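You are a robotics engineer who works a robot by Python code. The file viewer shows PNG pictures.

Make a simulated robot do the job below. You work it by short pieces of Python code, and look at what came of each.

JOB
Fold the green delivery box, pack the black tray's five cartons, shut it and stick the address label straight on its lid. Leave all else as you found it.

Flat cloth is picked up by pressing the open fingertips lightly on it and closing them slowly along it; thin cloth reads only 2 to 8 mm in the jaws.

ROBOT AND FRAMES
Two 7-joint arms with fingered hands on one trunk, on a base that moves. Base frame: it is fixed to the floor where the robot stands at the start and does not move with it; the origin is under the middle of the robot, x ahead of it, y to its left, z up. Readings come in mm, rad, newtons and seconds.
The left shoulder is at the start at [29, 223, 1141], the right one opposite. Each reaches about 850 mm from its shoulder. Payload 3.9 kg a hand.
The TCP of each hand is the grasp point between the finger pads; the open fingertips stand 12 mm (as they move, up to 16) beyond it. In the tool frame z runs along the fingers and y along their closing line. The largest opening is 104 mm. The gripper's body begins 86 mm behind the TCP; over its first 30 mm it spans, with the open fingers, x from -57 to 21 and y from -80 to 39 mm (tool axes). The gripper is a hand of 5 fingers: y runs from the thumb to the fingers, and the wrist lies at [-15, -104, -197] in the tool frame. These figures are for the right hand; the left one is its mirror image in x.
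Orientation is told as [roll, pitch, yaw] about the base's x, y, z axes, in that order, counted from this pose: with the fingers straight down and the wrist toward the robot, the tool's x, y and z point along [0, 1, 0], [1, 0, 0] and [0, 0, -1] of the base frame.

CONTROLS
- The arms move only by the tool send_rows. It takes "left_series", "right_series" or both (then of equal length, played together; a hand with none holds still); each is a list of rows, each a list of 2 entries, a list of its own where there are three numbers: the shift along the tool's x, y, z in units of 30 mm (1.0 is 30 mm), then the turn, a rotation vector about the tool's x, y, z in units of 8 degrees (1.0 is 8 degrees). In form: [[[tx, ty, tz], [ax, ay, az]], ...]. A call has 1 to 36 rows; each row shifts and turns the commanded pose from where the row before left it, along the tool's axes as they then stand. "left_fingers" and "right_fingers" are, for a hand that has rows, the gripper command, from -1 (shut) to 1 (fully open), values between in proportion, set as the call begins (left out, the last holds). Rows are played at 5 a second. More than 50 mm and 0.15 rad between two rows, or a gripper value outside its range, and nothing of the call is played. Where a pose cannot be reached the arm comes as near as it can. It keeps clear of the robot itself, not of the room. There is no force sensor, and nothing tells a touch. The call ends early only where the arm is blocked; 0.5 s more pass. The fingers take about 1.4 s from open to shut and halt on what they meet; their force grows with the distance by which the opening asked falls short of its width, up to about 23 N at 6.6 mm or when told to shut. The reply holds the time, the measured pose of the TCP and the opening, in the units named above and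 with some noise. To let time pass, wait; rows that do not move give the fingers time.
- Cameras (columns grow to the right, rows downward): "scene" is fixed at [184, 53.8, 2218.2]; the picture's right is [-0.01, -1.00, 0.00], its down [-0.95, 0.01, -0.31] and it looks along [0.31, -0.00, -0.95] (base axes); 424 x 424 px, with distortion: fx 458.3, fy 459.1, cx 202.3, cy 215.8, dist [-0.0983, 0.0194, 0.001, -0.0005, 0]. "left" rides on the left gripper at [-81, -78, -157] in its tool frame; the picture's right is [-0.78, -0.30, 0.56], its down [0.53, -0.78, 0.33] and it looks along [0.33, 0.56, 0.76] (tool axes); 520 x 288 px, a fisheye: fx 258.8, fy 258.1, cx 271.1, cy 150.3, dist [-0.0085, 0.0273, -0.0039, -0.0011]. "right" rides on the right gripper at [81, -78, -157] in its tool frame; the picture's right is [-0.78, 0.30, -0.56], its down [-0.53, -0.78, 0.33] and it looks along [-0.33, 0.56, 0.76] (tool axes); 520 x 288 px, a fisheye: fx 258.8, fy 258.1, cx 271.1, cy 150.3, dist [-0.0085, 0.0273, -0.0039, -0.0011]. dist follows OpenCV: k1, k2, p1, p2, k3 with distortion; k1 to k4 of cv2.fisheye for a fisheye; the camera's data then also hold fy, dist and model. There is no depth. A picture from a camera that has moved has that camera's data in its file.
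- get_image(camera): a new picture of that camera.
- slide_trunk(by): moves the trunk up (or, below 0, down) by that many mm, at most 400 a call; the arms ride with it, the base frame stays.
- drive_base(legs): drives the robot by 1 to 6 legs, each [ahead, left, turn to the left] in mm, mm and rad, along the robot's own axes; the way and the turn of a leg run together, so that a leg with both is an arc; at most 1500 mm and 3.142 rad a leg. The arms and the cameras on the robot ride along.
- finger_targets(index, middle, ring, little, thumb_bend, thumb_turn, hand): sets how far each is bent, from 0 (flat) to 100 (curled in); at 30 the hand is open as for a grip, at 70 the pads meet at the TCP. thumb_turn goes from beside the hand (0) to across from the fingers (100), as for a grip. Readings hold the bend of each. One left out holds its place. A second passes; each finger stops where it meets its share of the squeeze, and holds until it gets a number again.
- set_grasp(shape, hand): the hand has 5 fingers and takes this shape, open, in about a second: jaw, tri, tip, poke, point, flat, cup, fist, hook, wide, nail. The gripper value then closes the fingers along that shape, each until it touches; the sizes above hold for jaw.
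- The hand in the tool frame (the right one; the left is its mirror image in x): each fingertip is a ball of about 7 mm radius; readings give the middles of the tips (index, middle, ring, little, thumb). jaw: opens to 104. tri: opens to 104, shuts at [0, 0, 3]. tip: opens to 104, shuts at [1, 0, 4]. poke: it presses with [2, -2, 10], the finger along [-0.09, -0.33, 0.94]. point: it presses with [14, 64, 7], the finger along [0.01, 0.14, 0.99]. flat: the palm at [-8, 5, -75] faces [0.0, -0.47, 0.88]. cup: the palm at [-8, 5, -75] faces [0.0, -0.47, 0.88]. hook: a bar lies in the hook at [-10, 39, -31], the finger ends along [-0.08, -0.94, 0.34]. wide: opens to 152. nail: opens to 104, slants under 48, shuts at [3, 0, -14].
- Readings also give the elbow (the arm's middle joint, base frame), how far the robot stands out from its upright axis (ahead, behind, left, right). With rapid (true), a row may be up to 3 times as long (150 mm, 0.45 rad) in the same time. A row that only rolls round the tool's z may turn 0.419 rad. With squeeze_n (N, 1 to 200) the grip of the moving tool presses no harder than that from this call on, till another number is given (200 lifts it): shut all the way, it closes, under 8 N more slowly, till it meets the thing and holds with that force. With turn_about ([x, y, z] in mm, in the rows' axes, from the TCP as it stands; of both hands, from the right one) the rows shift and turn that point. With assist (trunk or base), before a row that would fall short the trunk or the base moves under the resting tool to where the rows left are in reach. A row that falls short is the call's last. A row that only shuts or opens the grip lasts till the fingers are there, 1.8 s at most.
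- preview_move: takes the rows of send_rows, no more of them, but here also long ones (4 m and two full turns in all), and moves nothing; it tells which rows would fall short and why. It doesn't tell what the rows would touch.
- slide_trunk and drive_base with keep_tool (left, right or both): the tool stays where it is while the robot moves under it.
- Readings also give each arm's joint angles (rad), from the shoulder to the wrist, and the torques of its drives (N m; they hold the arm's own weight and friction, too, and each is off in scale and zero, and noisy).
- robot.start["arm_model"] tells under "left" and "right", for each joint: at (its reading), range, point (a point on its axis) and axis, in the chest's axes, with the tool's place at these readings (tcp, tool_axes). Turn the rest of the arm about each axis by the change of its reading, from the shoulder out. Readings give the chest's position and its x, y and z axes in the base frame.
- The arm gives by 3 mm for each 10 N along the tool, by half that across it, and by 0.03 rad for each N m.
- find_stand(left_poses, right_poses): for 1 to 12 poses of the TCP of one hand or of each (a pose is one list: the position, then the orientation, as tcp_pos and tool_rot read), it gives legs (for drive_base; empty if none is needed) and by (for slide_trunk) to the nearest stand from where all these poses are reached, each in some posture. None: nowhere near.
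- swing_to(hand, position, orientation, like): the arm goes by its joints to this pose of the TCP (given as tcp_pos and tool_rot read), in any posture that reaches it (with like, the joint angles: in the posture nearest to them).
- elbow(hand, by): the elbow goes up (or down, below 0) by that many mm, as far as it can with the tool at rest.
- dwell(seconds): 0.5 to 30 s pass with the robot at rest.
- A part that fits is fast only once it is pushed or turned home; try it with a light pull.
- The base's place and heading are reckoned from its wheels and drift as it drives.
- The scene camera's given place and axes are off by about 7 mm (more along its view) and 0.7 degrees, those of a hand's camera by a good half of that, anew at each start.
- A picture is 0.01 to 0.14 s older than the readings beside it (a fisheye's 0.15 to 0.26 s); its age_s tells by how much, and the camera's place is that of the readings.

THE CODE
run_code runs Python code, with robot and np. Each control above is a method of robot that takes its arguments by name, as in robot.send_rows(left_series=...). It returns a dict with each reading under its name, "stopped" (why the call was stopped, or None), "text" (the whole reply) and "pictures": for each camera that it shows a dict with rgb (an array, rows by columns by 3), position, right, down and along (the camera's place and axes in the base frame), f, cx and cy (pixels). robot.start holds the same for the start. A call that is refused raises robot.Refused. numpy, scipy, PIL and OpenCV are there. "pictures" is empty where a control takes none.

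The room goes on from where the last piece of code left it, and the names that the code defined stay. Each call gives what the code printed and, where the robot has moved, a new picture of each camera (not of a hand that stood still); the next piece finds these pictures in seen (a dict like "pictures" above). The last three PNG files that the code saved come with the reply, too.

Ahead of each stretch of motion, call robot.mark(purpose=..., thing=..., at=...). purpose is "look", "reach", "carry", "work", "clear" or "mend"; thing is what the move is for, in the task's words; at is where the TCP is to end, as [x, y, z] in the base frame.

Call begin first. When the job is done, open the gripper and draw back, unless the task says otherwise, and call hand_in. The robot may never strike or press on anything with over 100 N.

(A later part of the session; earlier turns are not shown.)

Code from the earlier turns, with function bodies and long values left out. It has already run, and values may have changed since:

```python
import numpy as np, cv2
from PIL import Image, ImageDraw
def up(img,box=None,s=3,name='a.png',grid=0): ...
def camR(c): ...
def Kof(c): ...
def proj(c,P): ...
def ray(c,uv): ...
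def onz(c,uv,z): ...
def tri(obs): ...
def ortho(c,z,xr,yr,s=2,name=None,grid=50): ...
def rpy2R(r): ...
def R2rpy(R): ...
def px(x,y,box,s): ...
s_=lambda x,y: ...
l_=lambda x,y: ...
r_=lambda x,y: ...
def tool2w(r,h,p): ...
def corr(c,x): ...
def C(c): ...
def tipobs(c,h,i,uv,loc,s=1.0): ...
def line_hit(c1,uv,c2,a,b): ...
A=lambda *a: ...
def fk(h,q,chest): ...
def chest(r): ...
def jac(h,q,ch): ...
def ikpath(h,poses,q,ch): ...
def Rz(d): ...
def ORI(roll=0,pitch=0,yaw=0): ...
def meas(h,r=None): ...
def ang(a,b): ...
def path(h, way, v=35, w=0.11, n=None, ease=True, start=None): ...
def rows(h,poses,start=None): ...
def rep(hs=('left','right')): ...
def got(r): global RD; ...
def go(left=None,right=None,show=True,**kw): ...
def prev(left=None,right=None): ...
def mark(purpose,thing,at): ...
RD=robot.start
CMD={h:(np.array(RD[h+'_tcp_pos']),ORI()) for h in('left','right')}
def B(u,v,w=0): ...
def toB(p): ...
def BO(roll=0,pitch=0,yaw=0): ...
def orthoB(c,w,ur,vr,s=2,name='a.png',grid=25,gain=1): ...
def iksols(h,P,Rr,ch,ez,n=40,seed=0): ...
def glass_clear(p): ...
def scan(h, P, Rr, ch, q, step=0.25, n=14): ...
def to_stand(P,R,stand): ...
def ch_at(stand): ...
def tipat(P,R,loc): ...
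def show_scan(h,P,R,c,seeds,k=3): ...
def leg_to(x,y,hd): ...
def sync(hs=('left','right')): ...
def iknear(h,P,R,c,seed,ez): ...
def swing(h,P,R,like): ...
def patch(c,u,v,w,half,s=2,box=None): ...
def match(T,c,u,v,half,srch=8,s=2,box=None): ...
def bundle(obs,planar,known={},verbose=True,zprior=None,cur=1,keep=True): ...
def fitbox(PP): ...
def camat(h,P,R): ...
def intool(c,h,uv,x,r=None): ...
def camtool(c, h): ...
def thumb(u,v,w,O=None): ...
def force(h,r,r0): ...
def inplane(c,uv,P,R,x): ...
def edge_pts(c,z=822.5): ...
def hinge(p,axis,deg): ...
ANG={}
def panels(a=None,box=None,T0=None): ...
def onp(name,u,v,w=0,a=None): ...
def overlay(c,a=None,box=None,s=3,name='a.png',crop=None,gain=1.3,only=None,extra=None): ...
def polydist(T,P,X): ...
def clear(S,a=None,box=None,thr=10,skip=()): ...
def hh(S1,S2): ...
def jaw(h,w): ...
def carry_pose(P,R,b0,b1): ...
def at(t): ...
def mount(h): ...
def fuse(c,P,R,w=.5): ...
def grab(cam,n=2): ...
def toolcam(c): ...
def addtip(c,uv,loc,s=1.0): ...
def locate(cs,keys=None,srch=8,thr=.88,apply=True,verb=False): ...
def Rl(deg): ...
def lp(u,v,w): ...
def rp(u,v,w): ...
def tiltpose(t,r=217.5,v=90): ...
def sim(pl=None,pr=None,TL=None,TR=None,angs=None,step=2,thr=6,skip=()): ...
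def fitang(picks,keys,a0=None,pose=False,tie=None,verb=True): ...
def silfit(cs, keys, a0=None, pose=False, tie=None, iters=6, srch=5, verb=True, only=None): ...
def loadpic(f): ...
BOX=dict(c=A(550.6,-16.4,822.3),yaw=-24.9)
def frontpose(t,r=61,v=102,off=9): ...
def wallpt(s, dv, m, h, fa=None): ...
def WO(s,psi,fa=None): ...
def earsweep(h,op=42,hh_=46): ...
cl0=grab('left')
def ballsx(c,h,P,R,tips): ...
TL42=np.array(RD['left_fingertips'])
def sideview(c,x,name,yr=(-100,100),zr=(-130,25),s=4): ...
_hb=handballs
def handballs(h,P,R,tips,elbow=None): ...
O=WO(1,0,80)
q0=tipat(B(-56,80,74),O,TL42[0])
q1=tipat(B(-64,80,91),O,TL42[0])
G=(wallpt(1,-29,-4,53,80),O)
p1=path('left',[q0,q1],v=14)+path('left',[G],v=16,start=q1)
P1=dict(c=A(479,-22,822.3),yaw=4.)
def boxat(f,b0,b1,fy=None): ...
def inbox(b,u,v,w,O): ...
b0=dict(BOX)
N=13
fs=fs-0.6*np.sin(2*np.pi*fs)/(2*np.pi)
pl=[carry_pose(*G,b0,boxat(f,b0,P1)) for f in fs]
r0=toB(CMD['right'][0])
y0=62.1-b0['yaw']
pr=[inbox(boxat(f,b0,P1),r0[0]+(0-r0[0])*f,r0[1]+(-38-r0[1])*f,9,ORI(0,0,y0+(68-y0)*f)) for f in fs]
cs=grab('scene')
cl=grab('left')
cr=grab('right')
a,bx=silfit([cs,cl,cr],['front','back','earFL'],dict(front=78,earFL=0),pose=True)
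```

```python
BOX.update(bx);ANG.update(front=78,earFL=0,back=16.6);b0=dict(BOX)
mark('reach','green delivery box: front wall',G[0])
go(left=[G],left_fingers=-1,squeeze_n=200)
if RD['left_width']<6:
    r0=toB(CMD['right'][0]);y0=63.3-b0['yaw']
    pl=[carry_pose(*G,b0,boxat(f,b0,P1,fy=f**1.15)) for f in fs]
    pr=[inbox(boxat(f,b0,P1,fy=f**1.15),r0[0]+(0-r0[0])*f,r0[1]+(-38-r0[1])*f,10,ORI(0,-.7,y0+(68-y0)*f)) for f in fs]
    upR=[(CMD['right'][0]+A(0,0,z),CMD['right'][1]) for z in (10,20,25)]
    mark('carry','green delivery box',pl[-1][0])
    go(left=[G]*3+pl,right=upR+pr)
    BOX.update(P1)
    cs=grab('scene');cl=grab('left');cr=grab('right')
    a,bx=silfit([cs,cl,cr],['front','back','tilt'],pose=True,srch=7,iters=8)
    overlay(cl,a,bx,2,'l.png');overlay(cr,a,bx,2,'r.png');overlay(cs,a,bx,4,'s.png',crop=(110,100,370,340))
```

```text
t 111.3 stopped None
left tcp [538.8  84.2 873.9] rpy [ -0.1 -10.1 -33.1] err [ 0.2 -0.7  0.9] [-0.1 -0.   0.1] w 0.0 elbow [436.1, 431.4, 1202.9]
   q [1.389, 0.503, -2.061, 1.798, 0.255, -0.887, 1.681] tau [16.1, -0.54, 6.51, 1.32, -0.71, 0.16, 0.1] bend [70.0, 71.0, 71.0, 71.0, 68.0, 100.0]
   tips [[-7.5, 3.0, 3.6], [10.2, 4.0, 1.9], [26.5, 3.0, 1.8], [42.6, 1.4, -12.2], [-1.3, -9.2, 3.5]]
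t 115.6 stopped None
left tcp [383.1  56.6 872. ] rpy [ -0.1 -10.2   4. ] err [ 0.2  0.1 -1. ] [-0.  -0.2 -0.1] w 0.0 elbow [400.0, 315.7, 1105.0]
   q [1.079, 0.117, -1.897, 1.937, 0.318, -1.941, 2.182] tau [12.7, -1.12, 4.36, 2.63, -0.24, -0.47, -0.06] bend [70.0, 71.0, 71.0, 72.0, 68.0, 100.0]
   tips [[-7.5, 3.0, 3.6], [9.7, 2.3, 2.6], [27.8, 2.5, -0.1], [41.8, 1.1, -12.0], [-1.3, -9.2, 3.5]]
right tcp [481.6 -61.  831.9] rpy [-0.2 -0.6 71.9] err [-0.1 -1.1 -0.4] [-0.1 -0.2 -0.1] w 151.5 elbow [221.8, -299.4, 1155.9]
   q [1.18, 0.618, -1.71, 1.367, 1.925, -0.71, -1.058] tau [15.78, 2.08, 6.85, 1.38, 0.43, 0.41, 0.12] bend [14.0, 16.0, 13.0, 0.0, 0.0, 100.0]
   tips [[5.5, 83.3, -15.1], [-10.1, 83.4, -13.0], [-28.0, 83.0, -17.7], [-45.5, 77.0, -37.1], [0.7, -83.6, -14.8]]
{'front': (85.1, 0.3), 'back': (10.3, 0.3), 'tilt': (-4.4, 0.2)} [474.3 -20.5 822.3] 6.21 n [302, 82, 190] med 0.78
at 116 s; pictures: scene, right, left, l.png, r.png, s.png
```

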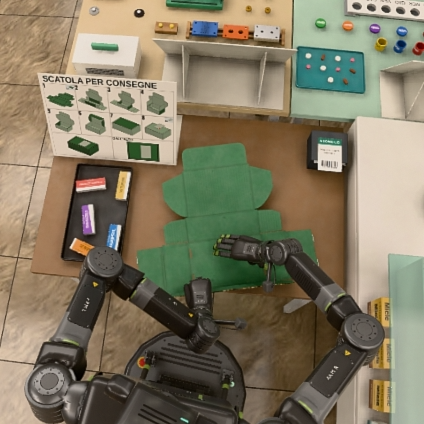

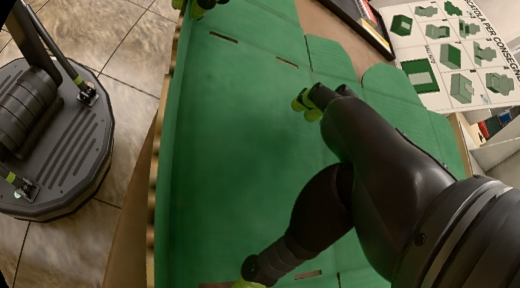

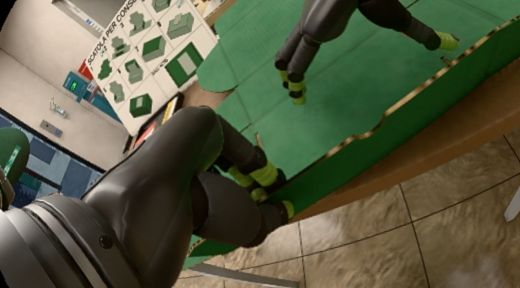

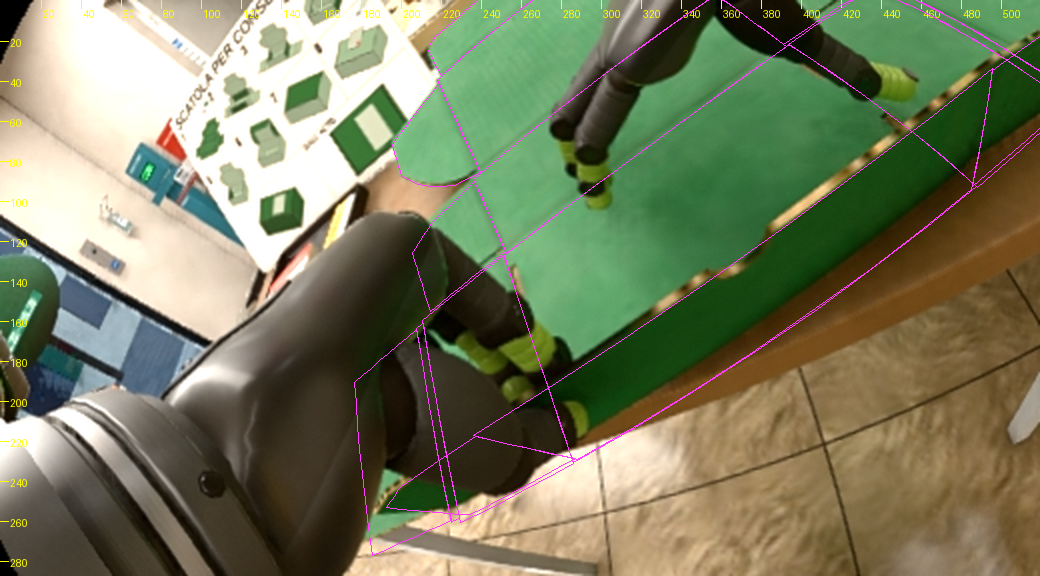

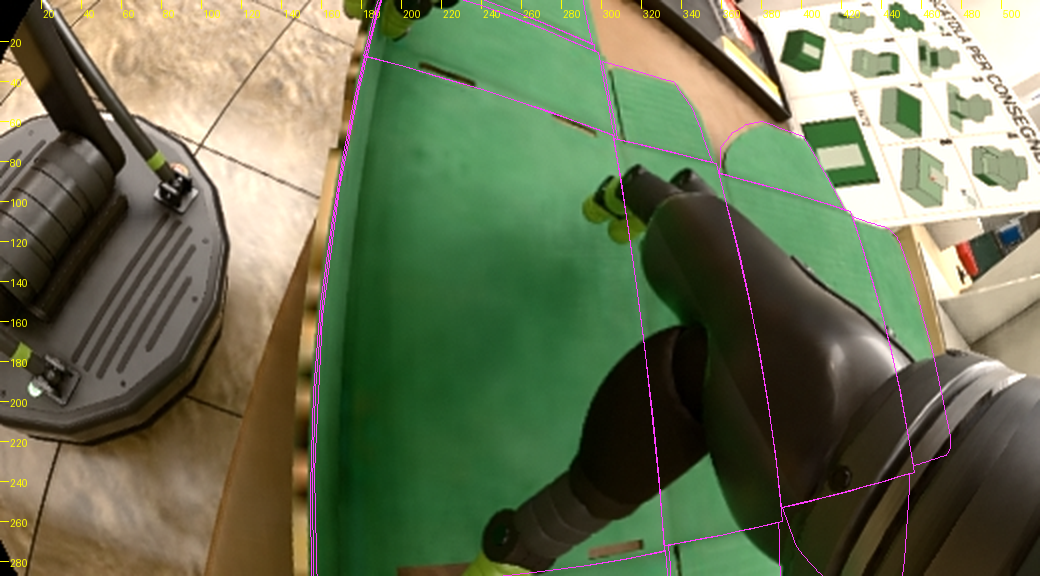

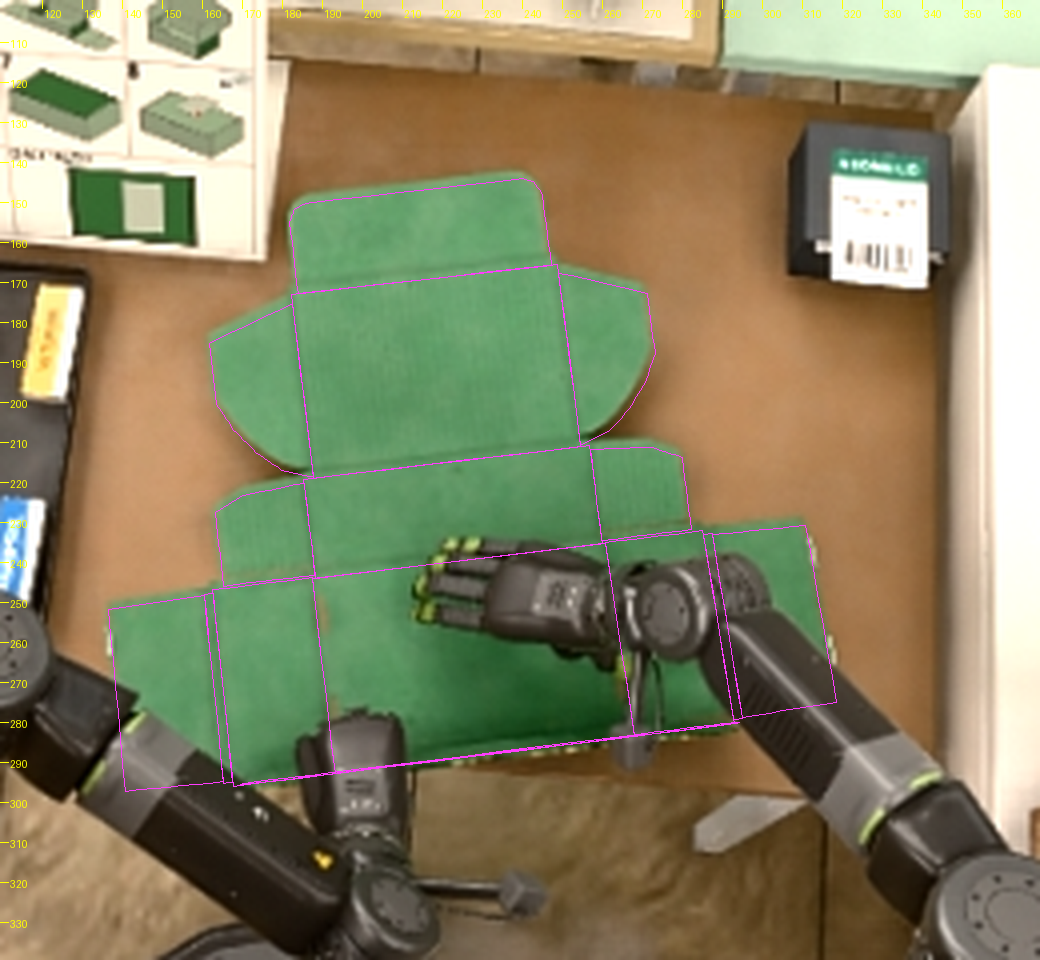

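```python
BOX.update(c=A(479,-21,822.3),yaw=6.)
a,bx=silfit([cs,cl,cr],['front','back'],dict(front=78,back=16),pose=True,srch=5,iters=8)
overlay(cl,a,bx,2,'l.png');overlay(cr,a,bx,2,'r.png');overlay(cs,a,bx,4,'s.png',crop=(110,100,370,340))
for c in (cs,cl,cr): silfit([c],['back'],a,pose=True,srch=4)
```

```text
{'front': (74.7, 0.3), 'back': (14.4, 0.1)} [480.8 -19.8 822.3] 6.37 n [316, 104, 137] med 0.51
{'back': (14.3, 0.7)} [480.4 -19.6 822.3] 6.46 n [320] med 0.47
{'back': (14.7, 0.2)} [480.7 -20.2 822.3] 6.46 n [105] med 0.6
{'back': (14.4, 0.1)} [480.9 -20.9 822.3] 6.45 n [133] med 0.31
at 116 s; pictures: l.png, r.png, s.png
```

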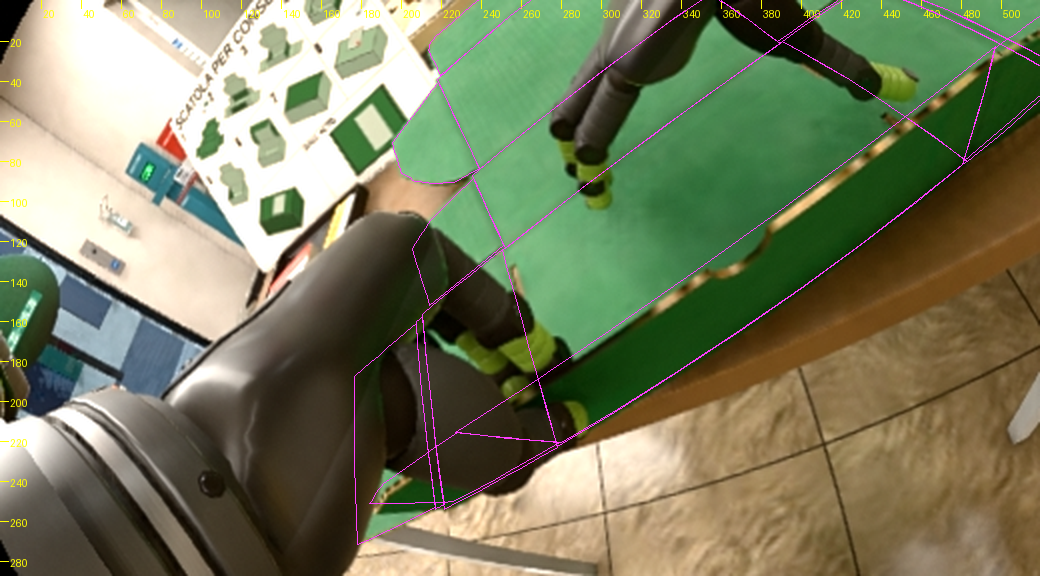

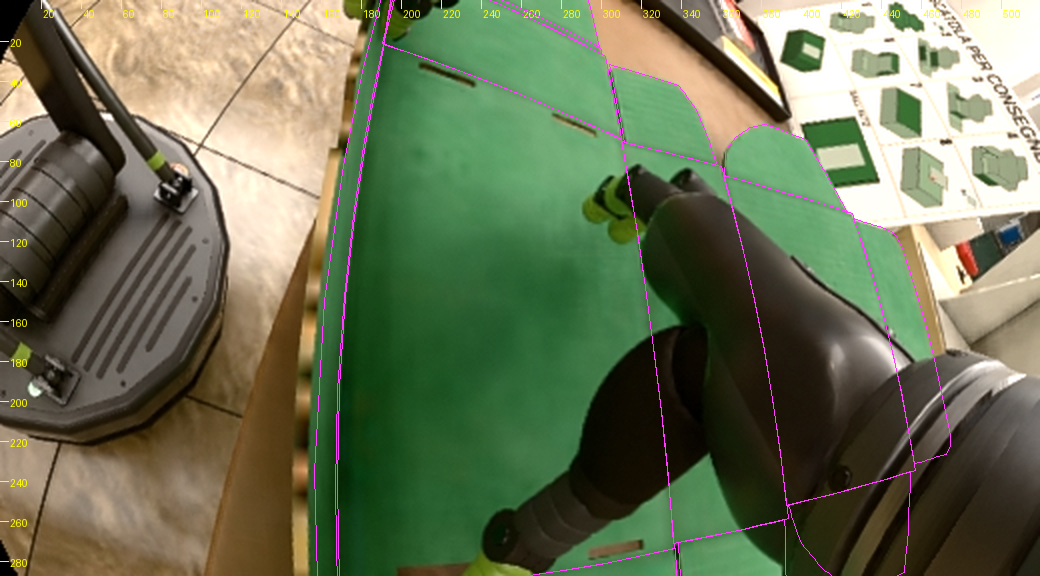

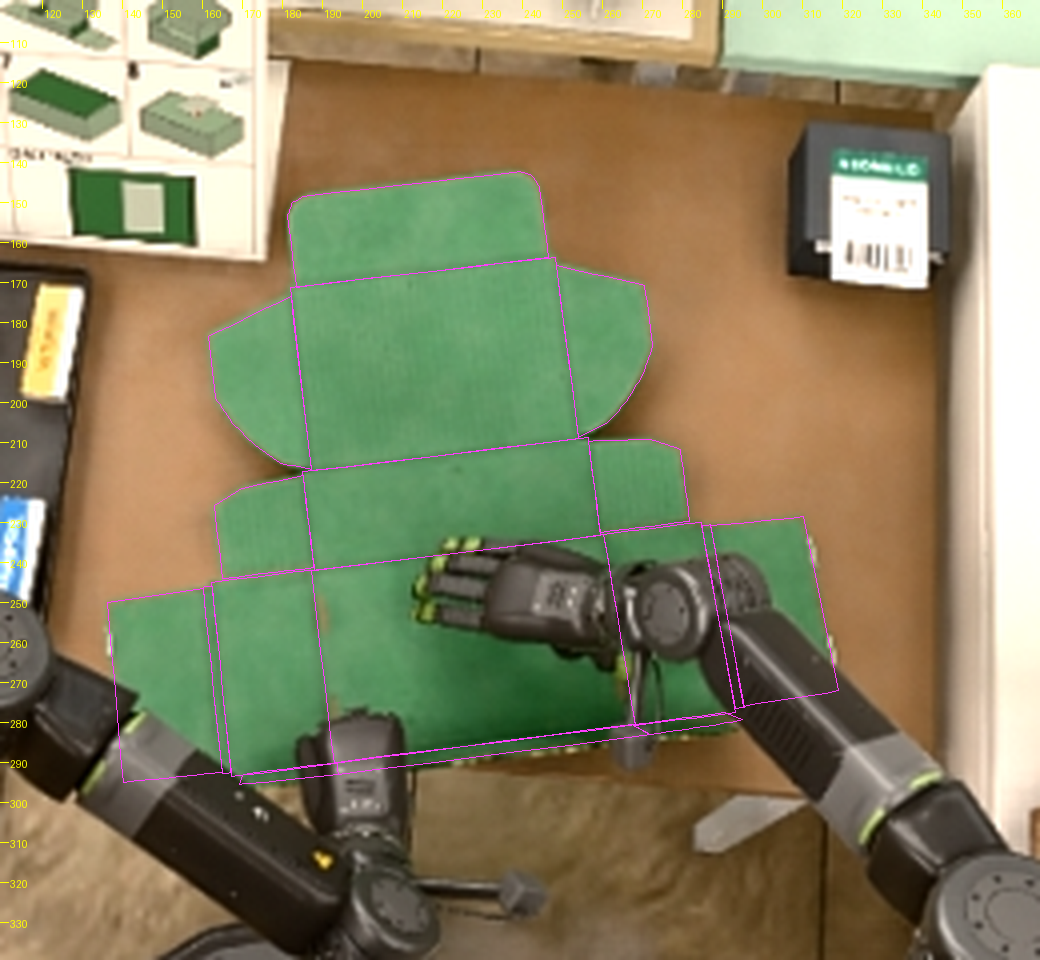

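```python
BOX.update(c=A(480.7,-20.2,822.3),yaw=6.42);ANG.update(front=78,back=15)
def backpt(s,dv,n,h,ba):
    t=np.radians(ba);return B(76.5+h*np.cos(t)-n*np.sin(t),s*(114.5+dv),-.8+h*np.sin(t)+n*np.cos(t))
def earB(s,e,r,h,ba):
    x=np.radians(e);return backpt(s,r*np.cos(x)+8*np.sin(x),r*np.sin(x)-8*np.cos(x),h,ba)
T70=jaw('left',70);th=A(-.3,-42.5,2.3)
OE=BO(0,-46,-76)
RH=(B(3,-38,-17),BO(0,-.7,66))
pr=path('right',[RH],v=9)
S0=tipat(B(130,202,4.5),OE,th)
way=[(CMD['left'][0]+A(0,0,3),CMD['left'][1]),(CMD['left'][0]+A(2,6,40),CMD['left'][1]),tipat(B(-60,150,105),BO(0,-20,-22),th),tipat(B(50,205,80),BO(0,-38,-56),th),tipat(B(122,210,28),BO(0,-46,-74),th),S0]
p1=[CMD['left']]+path('left',way,v=38,w=.125)
arc=[tipat(B(130,180,3.8),OE,th),tipat(earB(1,14,59,54,17),OE,th)]+[tipat(earB(1,e,58,h,ba),OE,th) for e,h,ba in ((42,49,20),(70,46,18),(95,45,14),(120,45,8),(138,45,2),(150,45,0))]
p2=path('left',arc,v=16,start=S0)
print(len(pr),len(p1),len(p2),[toB(P+R@th).round() for P,R in arc])
sim(p1+p2,[RH],TL=T70,step=3,thr=5,skip=('base','outR'))
prev(left=p1+p2);
```

```text
4 17 15 [array([130., 180.,   4.]), array([126., 174.,  21.]), array([111., 163.,  47.]), array([104., 142.,  63.]), array([106., 117.,  67.]), array([114.,  92.,  59.]), array([120.,  77.,  45.]), array([122.,  68.,  35.])]
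0 indexT-index1:77 gl 112 ik 0 0 | L  | R 
3 indexT-index1:102 gl 112 ik 0 0 | L  | R 
6 indexT-middle1:117 gl 112 ik 0 0 | L  | R 
9 indexT-middle1:130 gl 112 ik 0 0 | L  | R 
12 indexT-middle1:142 gl 112 ik 0 0 | L  | R 
15 indexT-middle1:144 gl 112 ik 29 0 | L  | R 
18 indexT-littleT:119 gl 112 ik 34 0 | L earBL/thumb:-7 earBL/thumbT:2 | R 
21 indexT-middle1:114 gl 112 ik 26 0 | L  | R 
24 indexT-middle1:106 gl 112 ik 16 0 | L  | R 
27 thumbT-middle1:85 gl 112 ik 15 0 | L  | R 
30 thumbT-littleT:64 gl 112 ik 19 0 | L  | R 
31 thumbT-littleT:59 gl 112 ik 19 0 | L  | R 
32 rows: every row is in reach
left fingertips at the last pose, as now bent (base frame): [[599.0, 28.0, 889.0], [615.0, 34.0, 889.0], [631.0, 43.0, 891.0], [640.0, 57.0, 898.0], [602.0, 38.0, 881.0]]
at 116 s; pictures: scene
```

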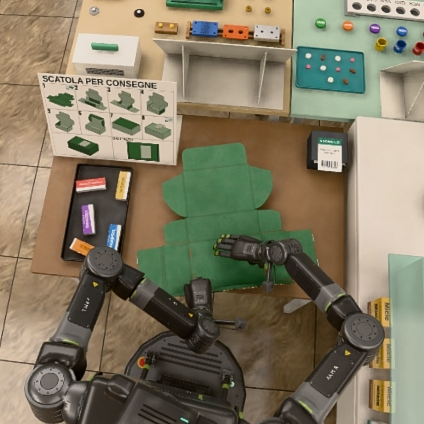

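```python
c4=chest(RD)
o=ikpath('left',p1+p2,RD['left_joint angles'],c4)
for i in range(0,len(o),2): print(i,o[i][0].round(2),round(o[i][1]),o[i][2].round())
q=o[17][0];qf=q.copy();qf[4]+=np.pi if q[4]<0 else -np.pi;qf[5]*=-1;qf[6]+=np.pi if q[6]<0 else -np.pi
print('same');show_scan('left',*S0,c4,[q],k=2);print('flip');show_scan('left',*S0,c4,[qf],k=2)
```

```text
0 [ 1.08  0.12 -1.9   1.93  0.32 -1.94  2.18] 0 [ 403.  314. 1105.]
2 [ 1.22  0.12 -1.89  2.04  0.46 -1.98  2.24] 0 [ 422.  312. 1145.]
4 [ 1.32  0.25 -1.97  2.17  0.37 -1.88  2.16] 0 [ 437.  350. 1177.]
6 [ 1.44  0.44 -2.16  2.26  0.1  -1.62  2.07] 0 [ 442.  413. 1215.]
8 [ 1.52  0.63 -2.33  2.24 -0.25 -1.31  2.07] 0 [ 429.  475. 1236.]
10 [ 1.54  0.79 -2.43  2.11 -0.67 -0.97  2.23] 0 [ 407.  524. 1243.]
12 [ 1.52  0.84 -2.46  1.86 -1.2  -0.77  2.65] 0 [ 399.  537. 1239.]
14 [ 1.43  0.77 -2.44  1.59 -1.57 -0.82  2.97] 16 [ 407.  519. 1215.]
16 [ 1.35  0.66 -2.46  1.44 -1.57 -0.89  2.97] 36 [ 416.  489. 1192.]
18 [ 1.32  0.64 -2.4   1.41 -1.57 -0.84  2.97] 34 [ 417.  481. 1184.]
20 [ 1.36  0.66 -2.39  1.46 -1.57 -0.81  2.97] 30 [ 418.  485. 1195.]
22 [ 1.41  0.68 -2.38  1.54 -1.57 -0.78  2.97] 22 [ 419.  491. 1208.]
24 [ 1.41  0.67 -2.31  1.57 -1.57 -0.71  2.97] 16 [ 420.  489. 1209.]
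26 [ 1.37  0.63 -2.21  1.52 -1.57 -0.64  2.97] 14 [ 423.  476. 1198.]
28 [ 1.32  0.57 -2.15  1.44 -1.57 -0.61  2.97] 16 [ 425.  458. 1183.]
30 [ 1.27  0.52 -2.13  1.37 -1.57 -0.6   2.97] 19 [ 426.  442. 1170.]
same
    none
flip
    [ 1.33  0.6  -2.52  1.22  1.34  1.    0.22] [ 421.  470. 1184.] 
    [ 1.19  0.71 -2.19  1.22  1.07  0.84  0.3 ] [ 399.  503. 1159.] 
    [ 1.03  0.77 -1.87  1.22  0.78  0.72  0.42] [ 376.  522. 1132.] 
    [ 0.86  0.79 -1.57  1.22  0.47  0.64  0.59] [ 354.  532. 1105.] 
    [ 0.7   0.77 -1.29  1.22  0.14  0.61  0.79] [ 333.  533. 1080.] 
    [ 0.56  0.73 -1.02  1.22 -0.19  0.61  1.  ] [ 312.  528. 1054.] 
    [ 0.44  0.65 -0.76  1.22 -0.54  0.66  1.2 ] [ 291.  516. 1029.] 
    [ 0.34  0.54 -0.49  1.22 -0.87  0.75  1.38] [ 269.  493. 1002.] 
    [ 0.34  0.54 -0.49  1.22 -0.87  0.75  1.38] [ 269.  493. 1002.]
at 116 s; pictures: none, as the robot has not moved
```

```python
mark('reach','green delivery box: base (hold)',RH[0])
go(right=pr)
ix=TL42[0]
EP=lambda dv,m,h,ps=0: tipat(wallpt(1,dv,m,h),WO(1,ps,82),ix)
G=CMD['left']
way=[(G[0]+A(0,1,14),G[1]),EP(-18,16,90),EP(14,-14,96),EP(48,-44,66),EP(58,-46,20),EP(58,-30,16),EP(54,-8,17),EP(43,12,20)]
p1=[G,G]+path('left',way[:5],v=28)+path('left',way[5:],v=15,start=way[4],ease=False)
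sim(p1,None,TL=TL42,step=1,thr=6,skip=('base','outR'))
rest=[EP(22,28,26,2),EP(0,38,34,4),EP(-20,46,40,6),EP(-38,48,42,7)]
prev(left=p1+rest);
```

```text
t 116.9 stopped None
right tcp [488.3 -57.5 813.2] rpy [-0.4 -1.1 72.2] err [0.4 0.1 7.9] [ 0.2 -0.5 -0.2] w 151.6 elbow [227.5, -287.2, 1139.5]
   q [1.129, 0.571, -1.676, 1.274, 1.946, -0.721, -1.133] tau [10.43, 2.04, 2.72, -0.07, -0.57, 0.6, -0.09] bend [14.0, 15.0, 13.0, 0.0, 0.0, 100.0]
   tips [[5.5, 83.3, -15.1], [-10.1, 84.0, -15.4], [-28.0, 83.0, -17.7], [-45.5, 77.0, -37.1], [0.6, -85.1, -15.6]]
0 index2-index1:87 gl 113 ik 0 0 | L  | R 
1 index2-index1:87 gl 113 ik 0 0 | L  | R 
2 indexT-index1:93 gl 113 ik 0 0 | L  | R 
3 indexT-index1:110 gl 113 ik 0 0 | L  | R 
4 index2-palm:130 gl 113 ik 0 0 | L  | R 
5 indexT-index1:155 gl 113 ik 0 0 | L  | R 
6 cam-cam:176 gl 113 ik 0 0 | L  | R 
7 cam-cam:188 gl 113 ik 0 0 | L  | R 
8 cam-cam:189 gl 113 ik 0 0 | L  | R 
9 cam-cam:188 gl 113 ik 0 0 | L  | R 
10 cam-cam:184 gl 113 ik 0 0 | L  | R 
11 cam-cam:177 gl 113 ik 0 0 | L earFL/middle1:-5 earFL/middle2:-4 | R 
12 index1-index2:168 gl 113 ik 0 0 | L earFL/middle2:-8 earFL/middle1:-7 earFL/index1:-6 earFL/index2:-5 | R 
13 index1-index2:160 gl 113 ik 0 0 | L earFL/index2:-8 earFL/middle2:-7 earFL/index1:-6 earFL/middleT:1 earFL/indexT:2 earFL/middle1:2 | R 
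14 index1-index2:151 gl 113 ik 0 0 | L earFL/indexT:-6 earFL/middleT:-6 earFL/index2:-3 earFL/middle2:1 earFL/index1:4 earFL/ringT:4 earFL/ring2:6 | R 
15 index2-index2:141 gl 113 ik 0 0 | L earFL/indexT:4 earFL/middleT:5 earFL/ringT:6 | R 
20 rows: every row is in reach
left fingertips at the last pose, as now bent (base frame): [[411.0, 44.0, 869.0], [407.0, 61.0, 870.0], [401.0, 78.0, 872.0], [396.0, 90.0, 884.0], [398.0, 47.0, 868.0]]
at 117 s; pictures: scene, right
```

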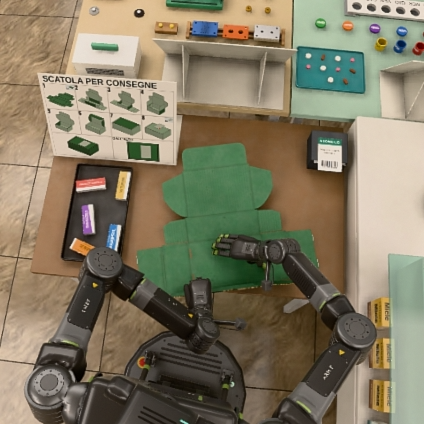

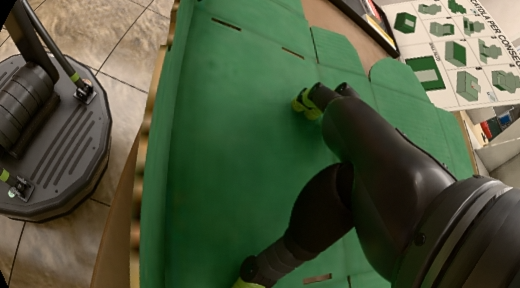

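```python
mark('work','green delivery box: front-left ear',p1[-1][0])
go(left=p1,left_fingers=-0.19,squeeze_n=200)
cs=grab('scene');cl=grab('left');cr=grab('right')
a,bx=silfit([cs,cl,cr],['front','back','earFL'],dict(front=84,earFL=50),pose=True)
overlay(cl,a,bx,2,'l.png');overlay(cr,a,bx,2,'r.png')
```

```text
t 121.8 stopped None
left tcp [365.6 132.9 845.1] rpy [-0.1 -7.9  6.5] err [-0.6  2.   1.2] [-0.1  0.1  0. ] w 41.2 elbow [417.4, 349.9, 1125.4]
   q [1.157, 0.236, -2.117, 2.091, 0.367, -1.885, 2.429] tau [13.45, -1.18, 4.59, 3.0, -1.02, -0.63, 0.05] bend [54.0, 53.0, 54.0, 54.0, 54.0, 100.0]
   tips [[-5.9, 28.0, 4.7], [12.4, 29.5, 4.1], [28.2, 28.5, 0.9], [43.6, 30.7, -11.3], [0.2, -28.3, 3.0]]
{'front': (86.0, 0.3), 'back': (14.5, 0.1), 'earFL': (47.7, 1.1)} [481.8 -19.  822.3] 6.23 n [259, 74, 141] med 0.48
at 122 s; pictures: scene, left, l.png, r.png
```

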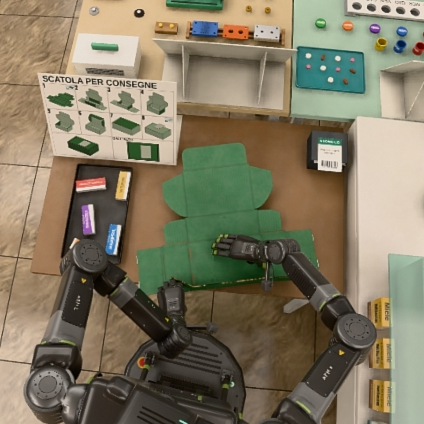

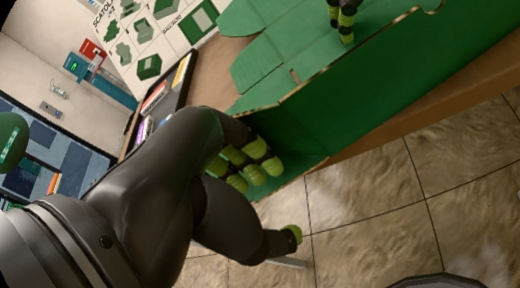

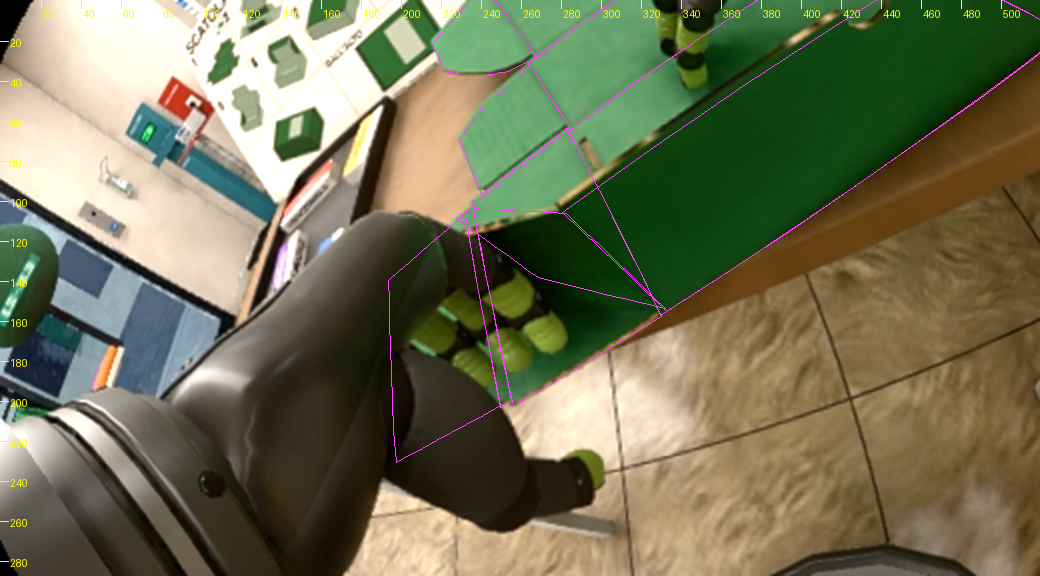

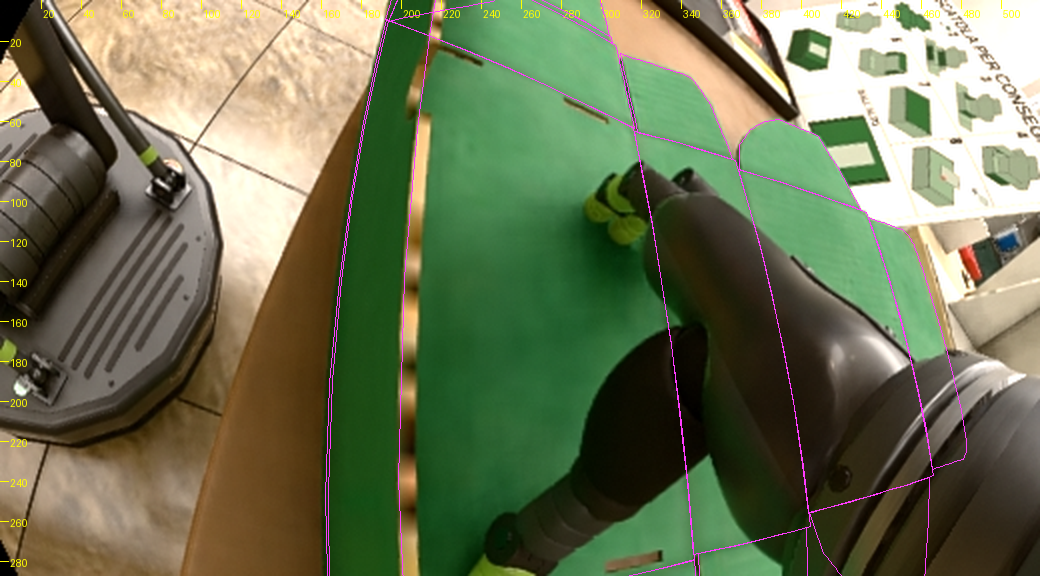

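```python
BOX.update(c=A(481.3,-19.6,822.3),yaw=6.3)
p2=path('left',[EP(28,25,20,1),EP(6,36,26,3),EP(-16,45,37,5),EP(-38,48,42,7)],v=16)
mark('work','green delivery box: front-left ear',p2[-1][0])
go(left=p2)
cs=grab('scene');cl=grab('left');cr=grab('right')
a,bx=silfit([cs,cl,cr],['front','back','earFL'],dict(front=78,earFL=134),pose=True)
overlay(cl,a,bx,2,'l.png');overlay(cr,a,bx,2,'r.png')
```

```text
t 124.5 stopped None
left tcp [407.6  50.  872.2] rpy [-1.  -8.  13.4] err [ 1.2 -1.2 -0.6] [-0. -0.  0.] w 41.9 elbow [415.2, 300.2, 1132.7]
   q [1.183, 0.073, -1.918, 1.829, 0.522, -1.888, 2.34] tau [14.12, -2.6, 5.42, 1.69, -1.01, -0.32, 0.02] bend [54.0, 53.0, 54.0, 54.0, 54.0, 100.0]
   tips [[-6.2, 27.9, 3.8], [12.4, 29.5, 4.1], [28.2, 28.5, 0.9], [43.6, 30.7, -11.3], [-0.2, -29.6, 3.1]]
{'front': (79.4, 0.1), 'back': (14.6, 0.1), 'earFL': (135.2, 1.0)} [480.2 -19.  822.3] 6.16 n [281, 74, 169] med 0.42
at 125 s; pictures: scene, left, l.png, r.png
```

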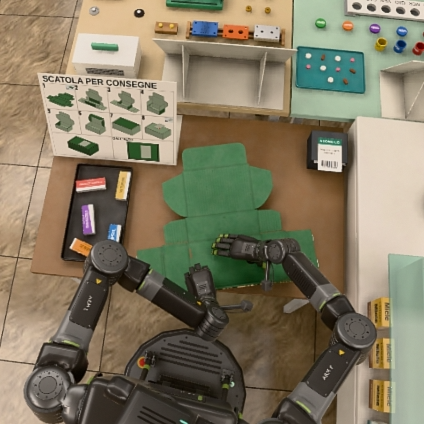

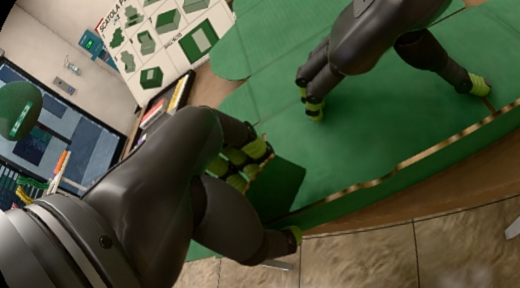

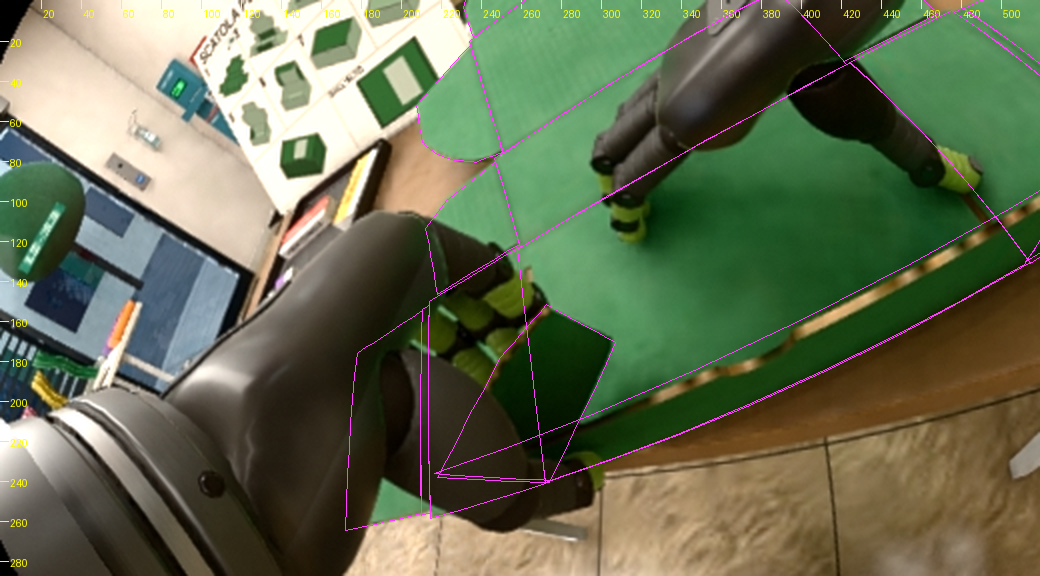

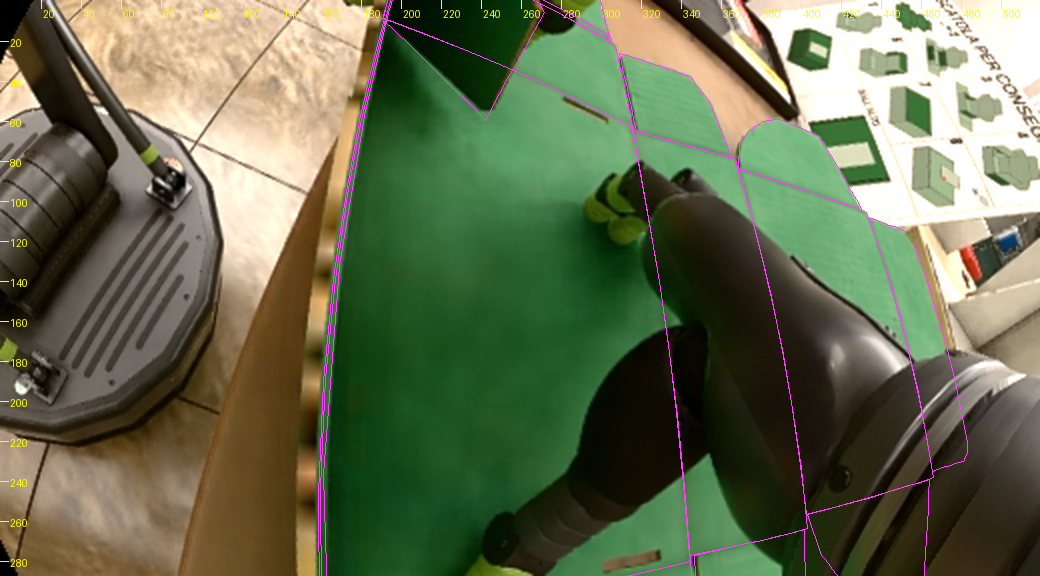

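```python
P,R=CMD['left'];tg=(P-13*R[:,1],R)
mark('work','green delivery box: front-left ear',tg[0])
go(left=path('left',[tg],n=5,ease=False),left_fingers=-0.9,squeeze_n=14)
cs=grab('scene');cl=grab('left');cr=grab('right')
a,bx=silfit([cs,cl,cr],['front','back','earFL'],dict(front=76,earFL=155),pose=True)
overlay(cl,a,bx,2,'l.png');overlay(cr,a,bx,2,'r.png')
```

```text
t 126.1 stopped None
left tcp [393.3  47.3 870.5] rpy [-1.  -8.1 13.3] err [-0.6 -0.9 -0.5] [-0.  -0.1 -0.1] w 23.0 elbow [411.5, 289.1, 1127.4]
   q [1.173, 0.047, -1.934, 1.836, 0.525, -1.911, 2.372] tau [14.01, -2.87, 5.21, 2.53, -0.64, -0.75, 0.12] bend [63.0, 66.0, 65.0, 65.0, 60.0, 100.0]
   tips [[-5.5, 16.8, 2.6], [11.0, 12.6, 3.3], [28.2, 14.4, 0.8], [42.8, 15.7, -11.6], [0.2, -17.4, 1.9]]
{'front': (79.8, 0.3), 'back': (14.6, 0.1), 'earFL': (164.9, 0.4)} [481.  -19.3 822.3] 6.32 n [281, 76, 105] med 0.46
at 127 s; pictures: scene, left, l.png, r.png
```

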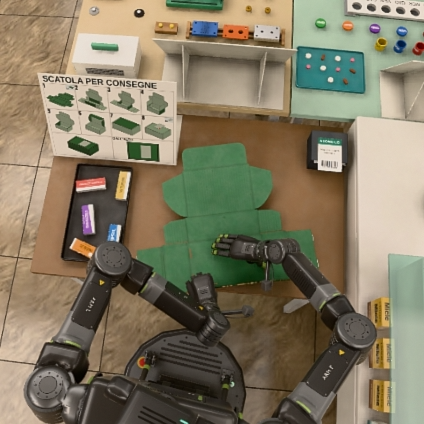

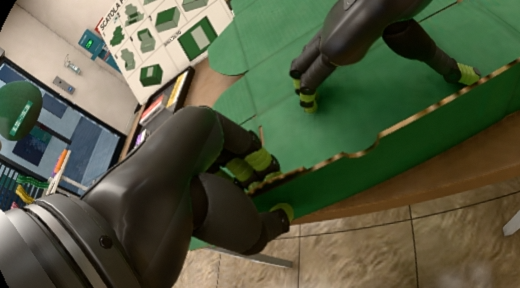

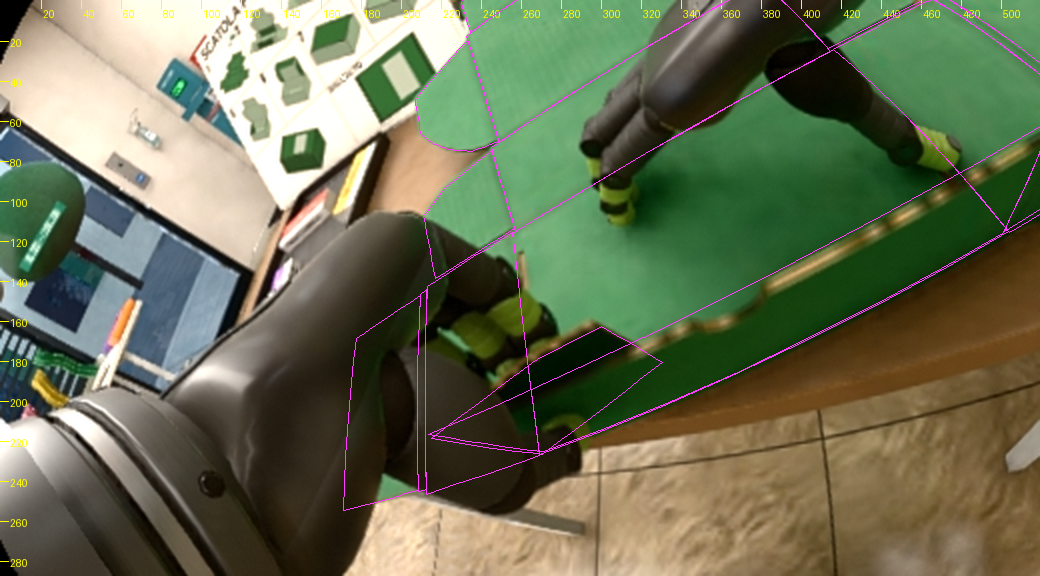

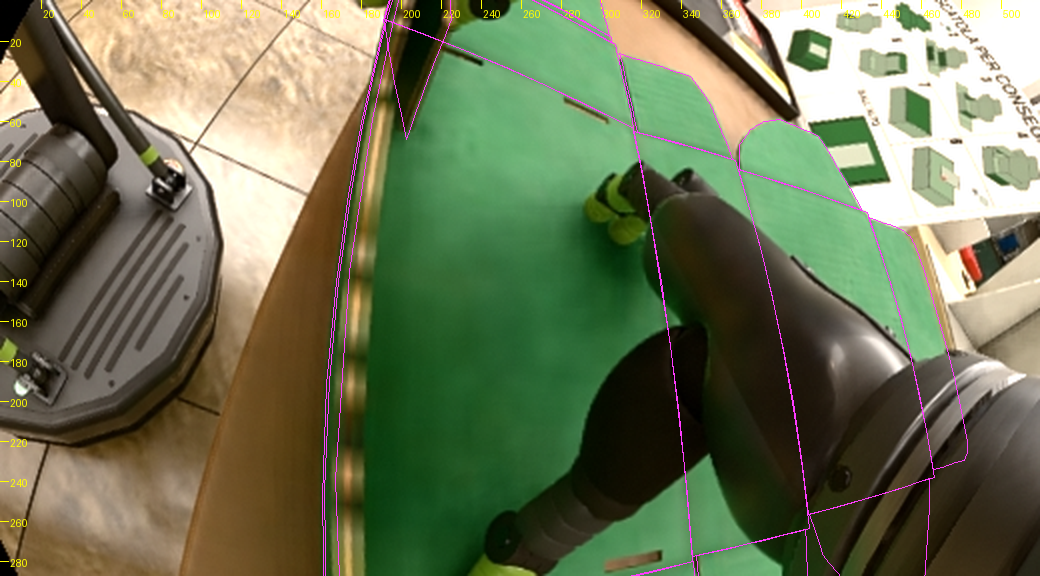

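```python
BOX.update(c=A(481.0,-19.4,822.3),yaw=6.3);ANG.update(front=78,back=14.6,earFL=84)
c4=chest(RD);P,R=CMD['left']
Lup=(B(-62,135,112),BO(0,-12,-8))
p1=[(P+4*R[:,1],R),(P+9*R[:,1]+A(0,4,3),R)]
p1+=path('left',[(B(-70,100,74),BO(0,-10,2)),Lup],v=26,start=p1[-1],ease=False)
q1=ikpath('left',p1,RD['left_joint angles'],c4)[-1][0];print(q1.round(2))
OE=BO(0,-46,-76)
S1=tipat(B(122,210,52),OE,th)
def swingsim(h,q0,q1,tips,n=10,other=None,a=None):
    c=chest(RD)
    oh='right' if h=='left' else 'left'
    SO=other or handballs(oh,*meas(oh),np.array(RD[oh+'_fingertips']),RD[oh+'_elbow'])
    for f in np.linspace(0,1,n+1):
        p,R,pts,_=fk(h,q0+(q1-q0)*f,c);S=handballs(h,p,R,tips,pts[3]);lo=min(S,key=lambda s:s[1][2]-s[2])
        print(round(f,2),p.round(),'el',pts[3].round(),'low',lo[0],(lo[1]-A(0,0,lo[2])).round(),hh(S,SO),clear(S,a,thr=12),round(glass_clear(pts[3])) if h=='right' else '')
for ez in (1110,1160):
    q2,e=iknear('left',*S1,c4,A(.86,.79,-1.57,1.22,.47,.64,.59),ez);print(ez,q2.round(2),e)
    swingsim('left',q1,q2,T70)
```

```text
[ 1.37  0.27 -2.01  2.21  0.45 -1.87  2.25]
1110 [ 0.77  0.9  -1.33  1.41  0.2   0.52  0.81] 1.52881583814192e-12
0.0 [405. 108. 934.] el [ 440.  357. 1192.] low thumbT [363. 109. 916.] indexT-index1:115  
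0.1 [408.  79. 911.] el [ 436.  378. 1176.] low thumbT [366.  85. 898.] indexT-index1:76 front/thumbT:5 earFL/thumbT:5 earFL/ringT:9 front/thumb:11 earFL/middleT:12 earFL/thumb:12 
0.2 [418.  55. 896.] el [ 430.  399. 1161.] low middleT [462.  55. 884.] indexT-index1:45 front/thumbT:-5 front/thumb:-4 earFL/thumb:11 earFL/thumbT:12 
0.3 [435.  36. 888.] el [ 422.  420. 1148.] low ringT [484.  47. 874.] indexT-index1:20 front/thumbT:3 front/thumb:6 
0.4 [456.  27. 884.] el [ 412.  442. 1136.] low ringT [507.  31. 871.] indexT-index1:-1  
0.5 [482.  27. 884.] el [ 401.  463. 1126.] low thumbT [446.  49. 868.] middleT-middle1:-4  
0.6 [509.  38. 886.] el [ 389.  484. 1118.] low thumbT [476.  63. 865.] indexT-ring1:12  
0.7 [536.  60. 889.] el [ 375.  505. 1113.] low thumbT [507.  86. 863.] indexT-ring1:36  
0.8 [559.  91. 893.] el [ 361.  525. 1109.] low thumbT [536. 118. 862.] indexT-middle1:68  
0.9 [577. 131. 899.] el [ 346.  545. 1109.] low thumbT [560. 157. 863.] indexT-middle1:105  
1.0 [589. 177. 906.] el [ 331.  563. 1110.] low thumbT [579. 203. 867.] indexT-middle1:147  
1160 [ 1.1   0.89 -1.85  1.41  0.76  0.62  0.44] 6.020560607524154e-13
0.0 [405. 108. 934.] el [ 440.  357. 1192.] low thumbT [363. 109. 916.] indexT-index1:115  
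0.1 [405.  98. 900.] el [ 438.  377. 1185.] low thumbT [363. 105. 888.] indexT-index1:85 earFL/middleT:-5 earFL/middle2:3 earFL/indexT:6 earFL/index2:9 earFL/ringT:12 
0.2 [408.  89. 873.] el [ 435.  398. 1179.] low middleT [451.  87. 859.] index2-index1:65 earFL/ringT:-5 earFL/ring2:-1 earFL/middleT:5 front/thumb:7 earFL/middle2:7 earFL/thumb:7 earFL/littleT:12 
0.3 [414.  81. 855.] el [ 431.  419. 1173.] low middleT [456.  72. 837.] middle1-index1:44 earFL/thumb:0 front/thumb:4 earFL/ringT:7 earFL/littleT:7 earFL/bulb:7 front/thumbT:9 earFL/ring2:9 earFL/thumbT:9 earFL/little2:10 
0.4 [426.  76. 843.] el [ 425.  439. 1169.] low middleT [465.  61. 825.] middle1-index2:26 earFL/bulb:-7 earFL/thumb:-4 base/middleT:2 base/ringT:3 earFL/thumbT:5 base/indexT:6 front/thumbT:6 front/thumb:7 base/middle2:10 base/ring2:11 
0.5 [443.  74. 839.] el [ 418.  459. 1165.] low ringT [493.  65. 821.] middle2-index2:16 earFL/bulb:-10 earFL/thumb:-4 base/ringT:-1 base/middleT:0 earFL/thumbT:4 base/indexT:5 base/middle2:7 base/ring2:7 outL/thumbT:9 base/littleT:11 
0.6 [467.  78. 840.] el [ 410.  479. 1162.] low ringT [515.  63. 827.] indexT-index2:12 earFL/bulb:3 base/ringT:4 earFL/thumb:4 earFL/thumbT:5 base/middleT:6 outL/thumbT:6 
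0.7 [495.  89. 848.] el [ 401.  499. 1160.] low thumbT [469. 122. 829.] indexT-index2:21 outL/thumbT:7 
0.8 [526. 109. 862.] el [ 391.  518. 1159.] low thumbT [505. 141. 835.] indexT-middle1:46  
0.9 [559. 138. 881.] el [ 379.  536. 1159.] low thumbT [542. 167. 847.] indexT-middle1:91  
1.0 [589. 177. 906.] el [ 368.  553. 1160.] low thumbT [579. 203. 867.] indexT-middle1:147
at 127 s; pictures: none, as the robot has not moved
```

```python
P,R=CMD['left']
S0=tipat(B(130,202,4.5),OE,th)
S1=tipat(B(129,203,12),OE,th)
a0=(P+5*R[:,1],R);a1=(P+12*R[:,1]+A(0,6,5),R)
way=[(B(-66,108,76),BO(0,-12,0)),tipat(B(-70,175,112),BO(0,-20,-20),th),tipat(B(40,212,86),BO(0,-36,-54),th),tipat(B(120,210,36),BO(0,-45,-73),th),S1]
p1=[a0,a1]+path('left',way,v=36,w=.12,start=a1)
arc=[S0,tipat(B(130,180,3.8),OE,th),tipat(earB(1,14,59,54,17),OE,th)]+[tipat(earB(1,e,58,h,ba),OE,th) for e,h,ba in ((42,49,20),(70,46,18),(95,45,14),(120,45,8),(138,45,2),(150,45,0))]
p2=path('left',arc,v=16,start=S1)
for i,(p,R_) in enumerate(p1): print(i,clear(handballs('left',p,R_,T70 if i>1 else TL42),dict(earFL=84 if i>3 else 135),thr=8))
r=prev(left=p1+p2)
if 'every row is in reach' in r['text']:
    mark('reach','green delivery box: back-left ear',S1[0])
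    go(left=p1,left_fingers=2*70/104-1,squeeze_n=200)
    cs=grab('scene');cl=grab('left');cr=grab('right')
    a,bx=silfit([cs,cl,cr],['front','back','earFL'],pose=True)
    overlay(cl,a,bx,2,'l.png');overlay(cr,a,bx,2,'r.png')
```

```text
0 earFL/indexT:-7 earFL/index2:-5 earFL/middleT:3 front/thumb:6
1 front/thumb:-2 front/thumbT:1 earFL/indexT:4 earFL/index2:6
2 front/thumb:7
3 front/thumb:6 earFL/thumb:7
4 front/thumbT:8 earFL/thumbT:8
5 
6 
7 
8 
9 
10 
11 
12 
13 
14 
15 
16 
17 
18 
34 rows: left hand would fall short: row 17, 18, 19 (row 17: joint 3, 7 at its end (1 is at the shoulder); short by 12.0 mm and 0.052 rad; another posture of the arm reaches the last pose; with assist the robot looks for a place from which the rows are in reach)
left fingertips at the last pose, as now bent (base frame): [[602.0, 23.0, 896.0], [617.0, 31.0, 894.0], [633.0, 39.0, 895.0], [644.0, 52.0, 905.0], [602.0, 42.0, 879.0]]
at 127 s; pictures: scene
```

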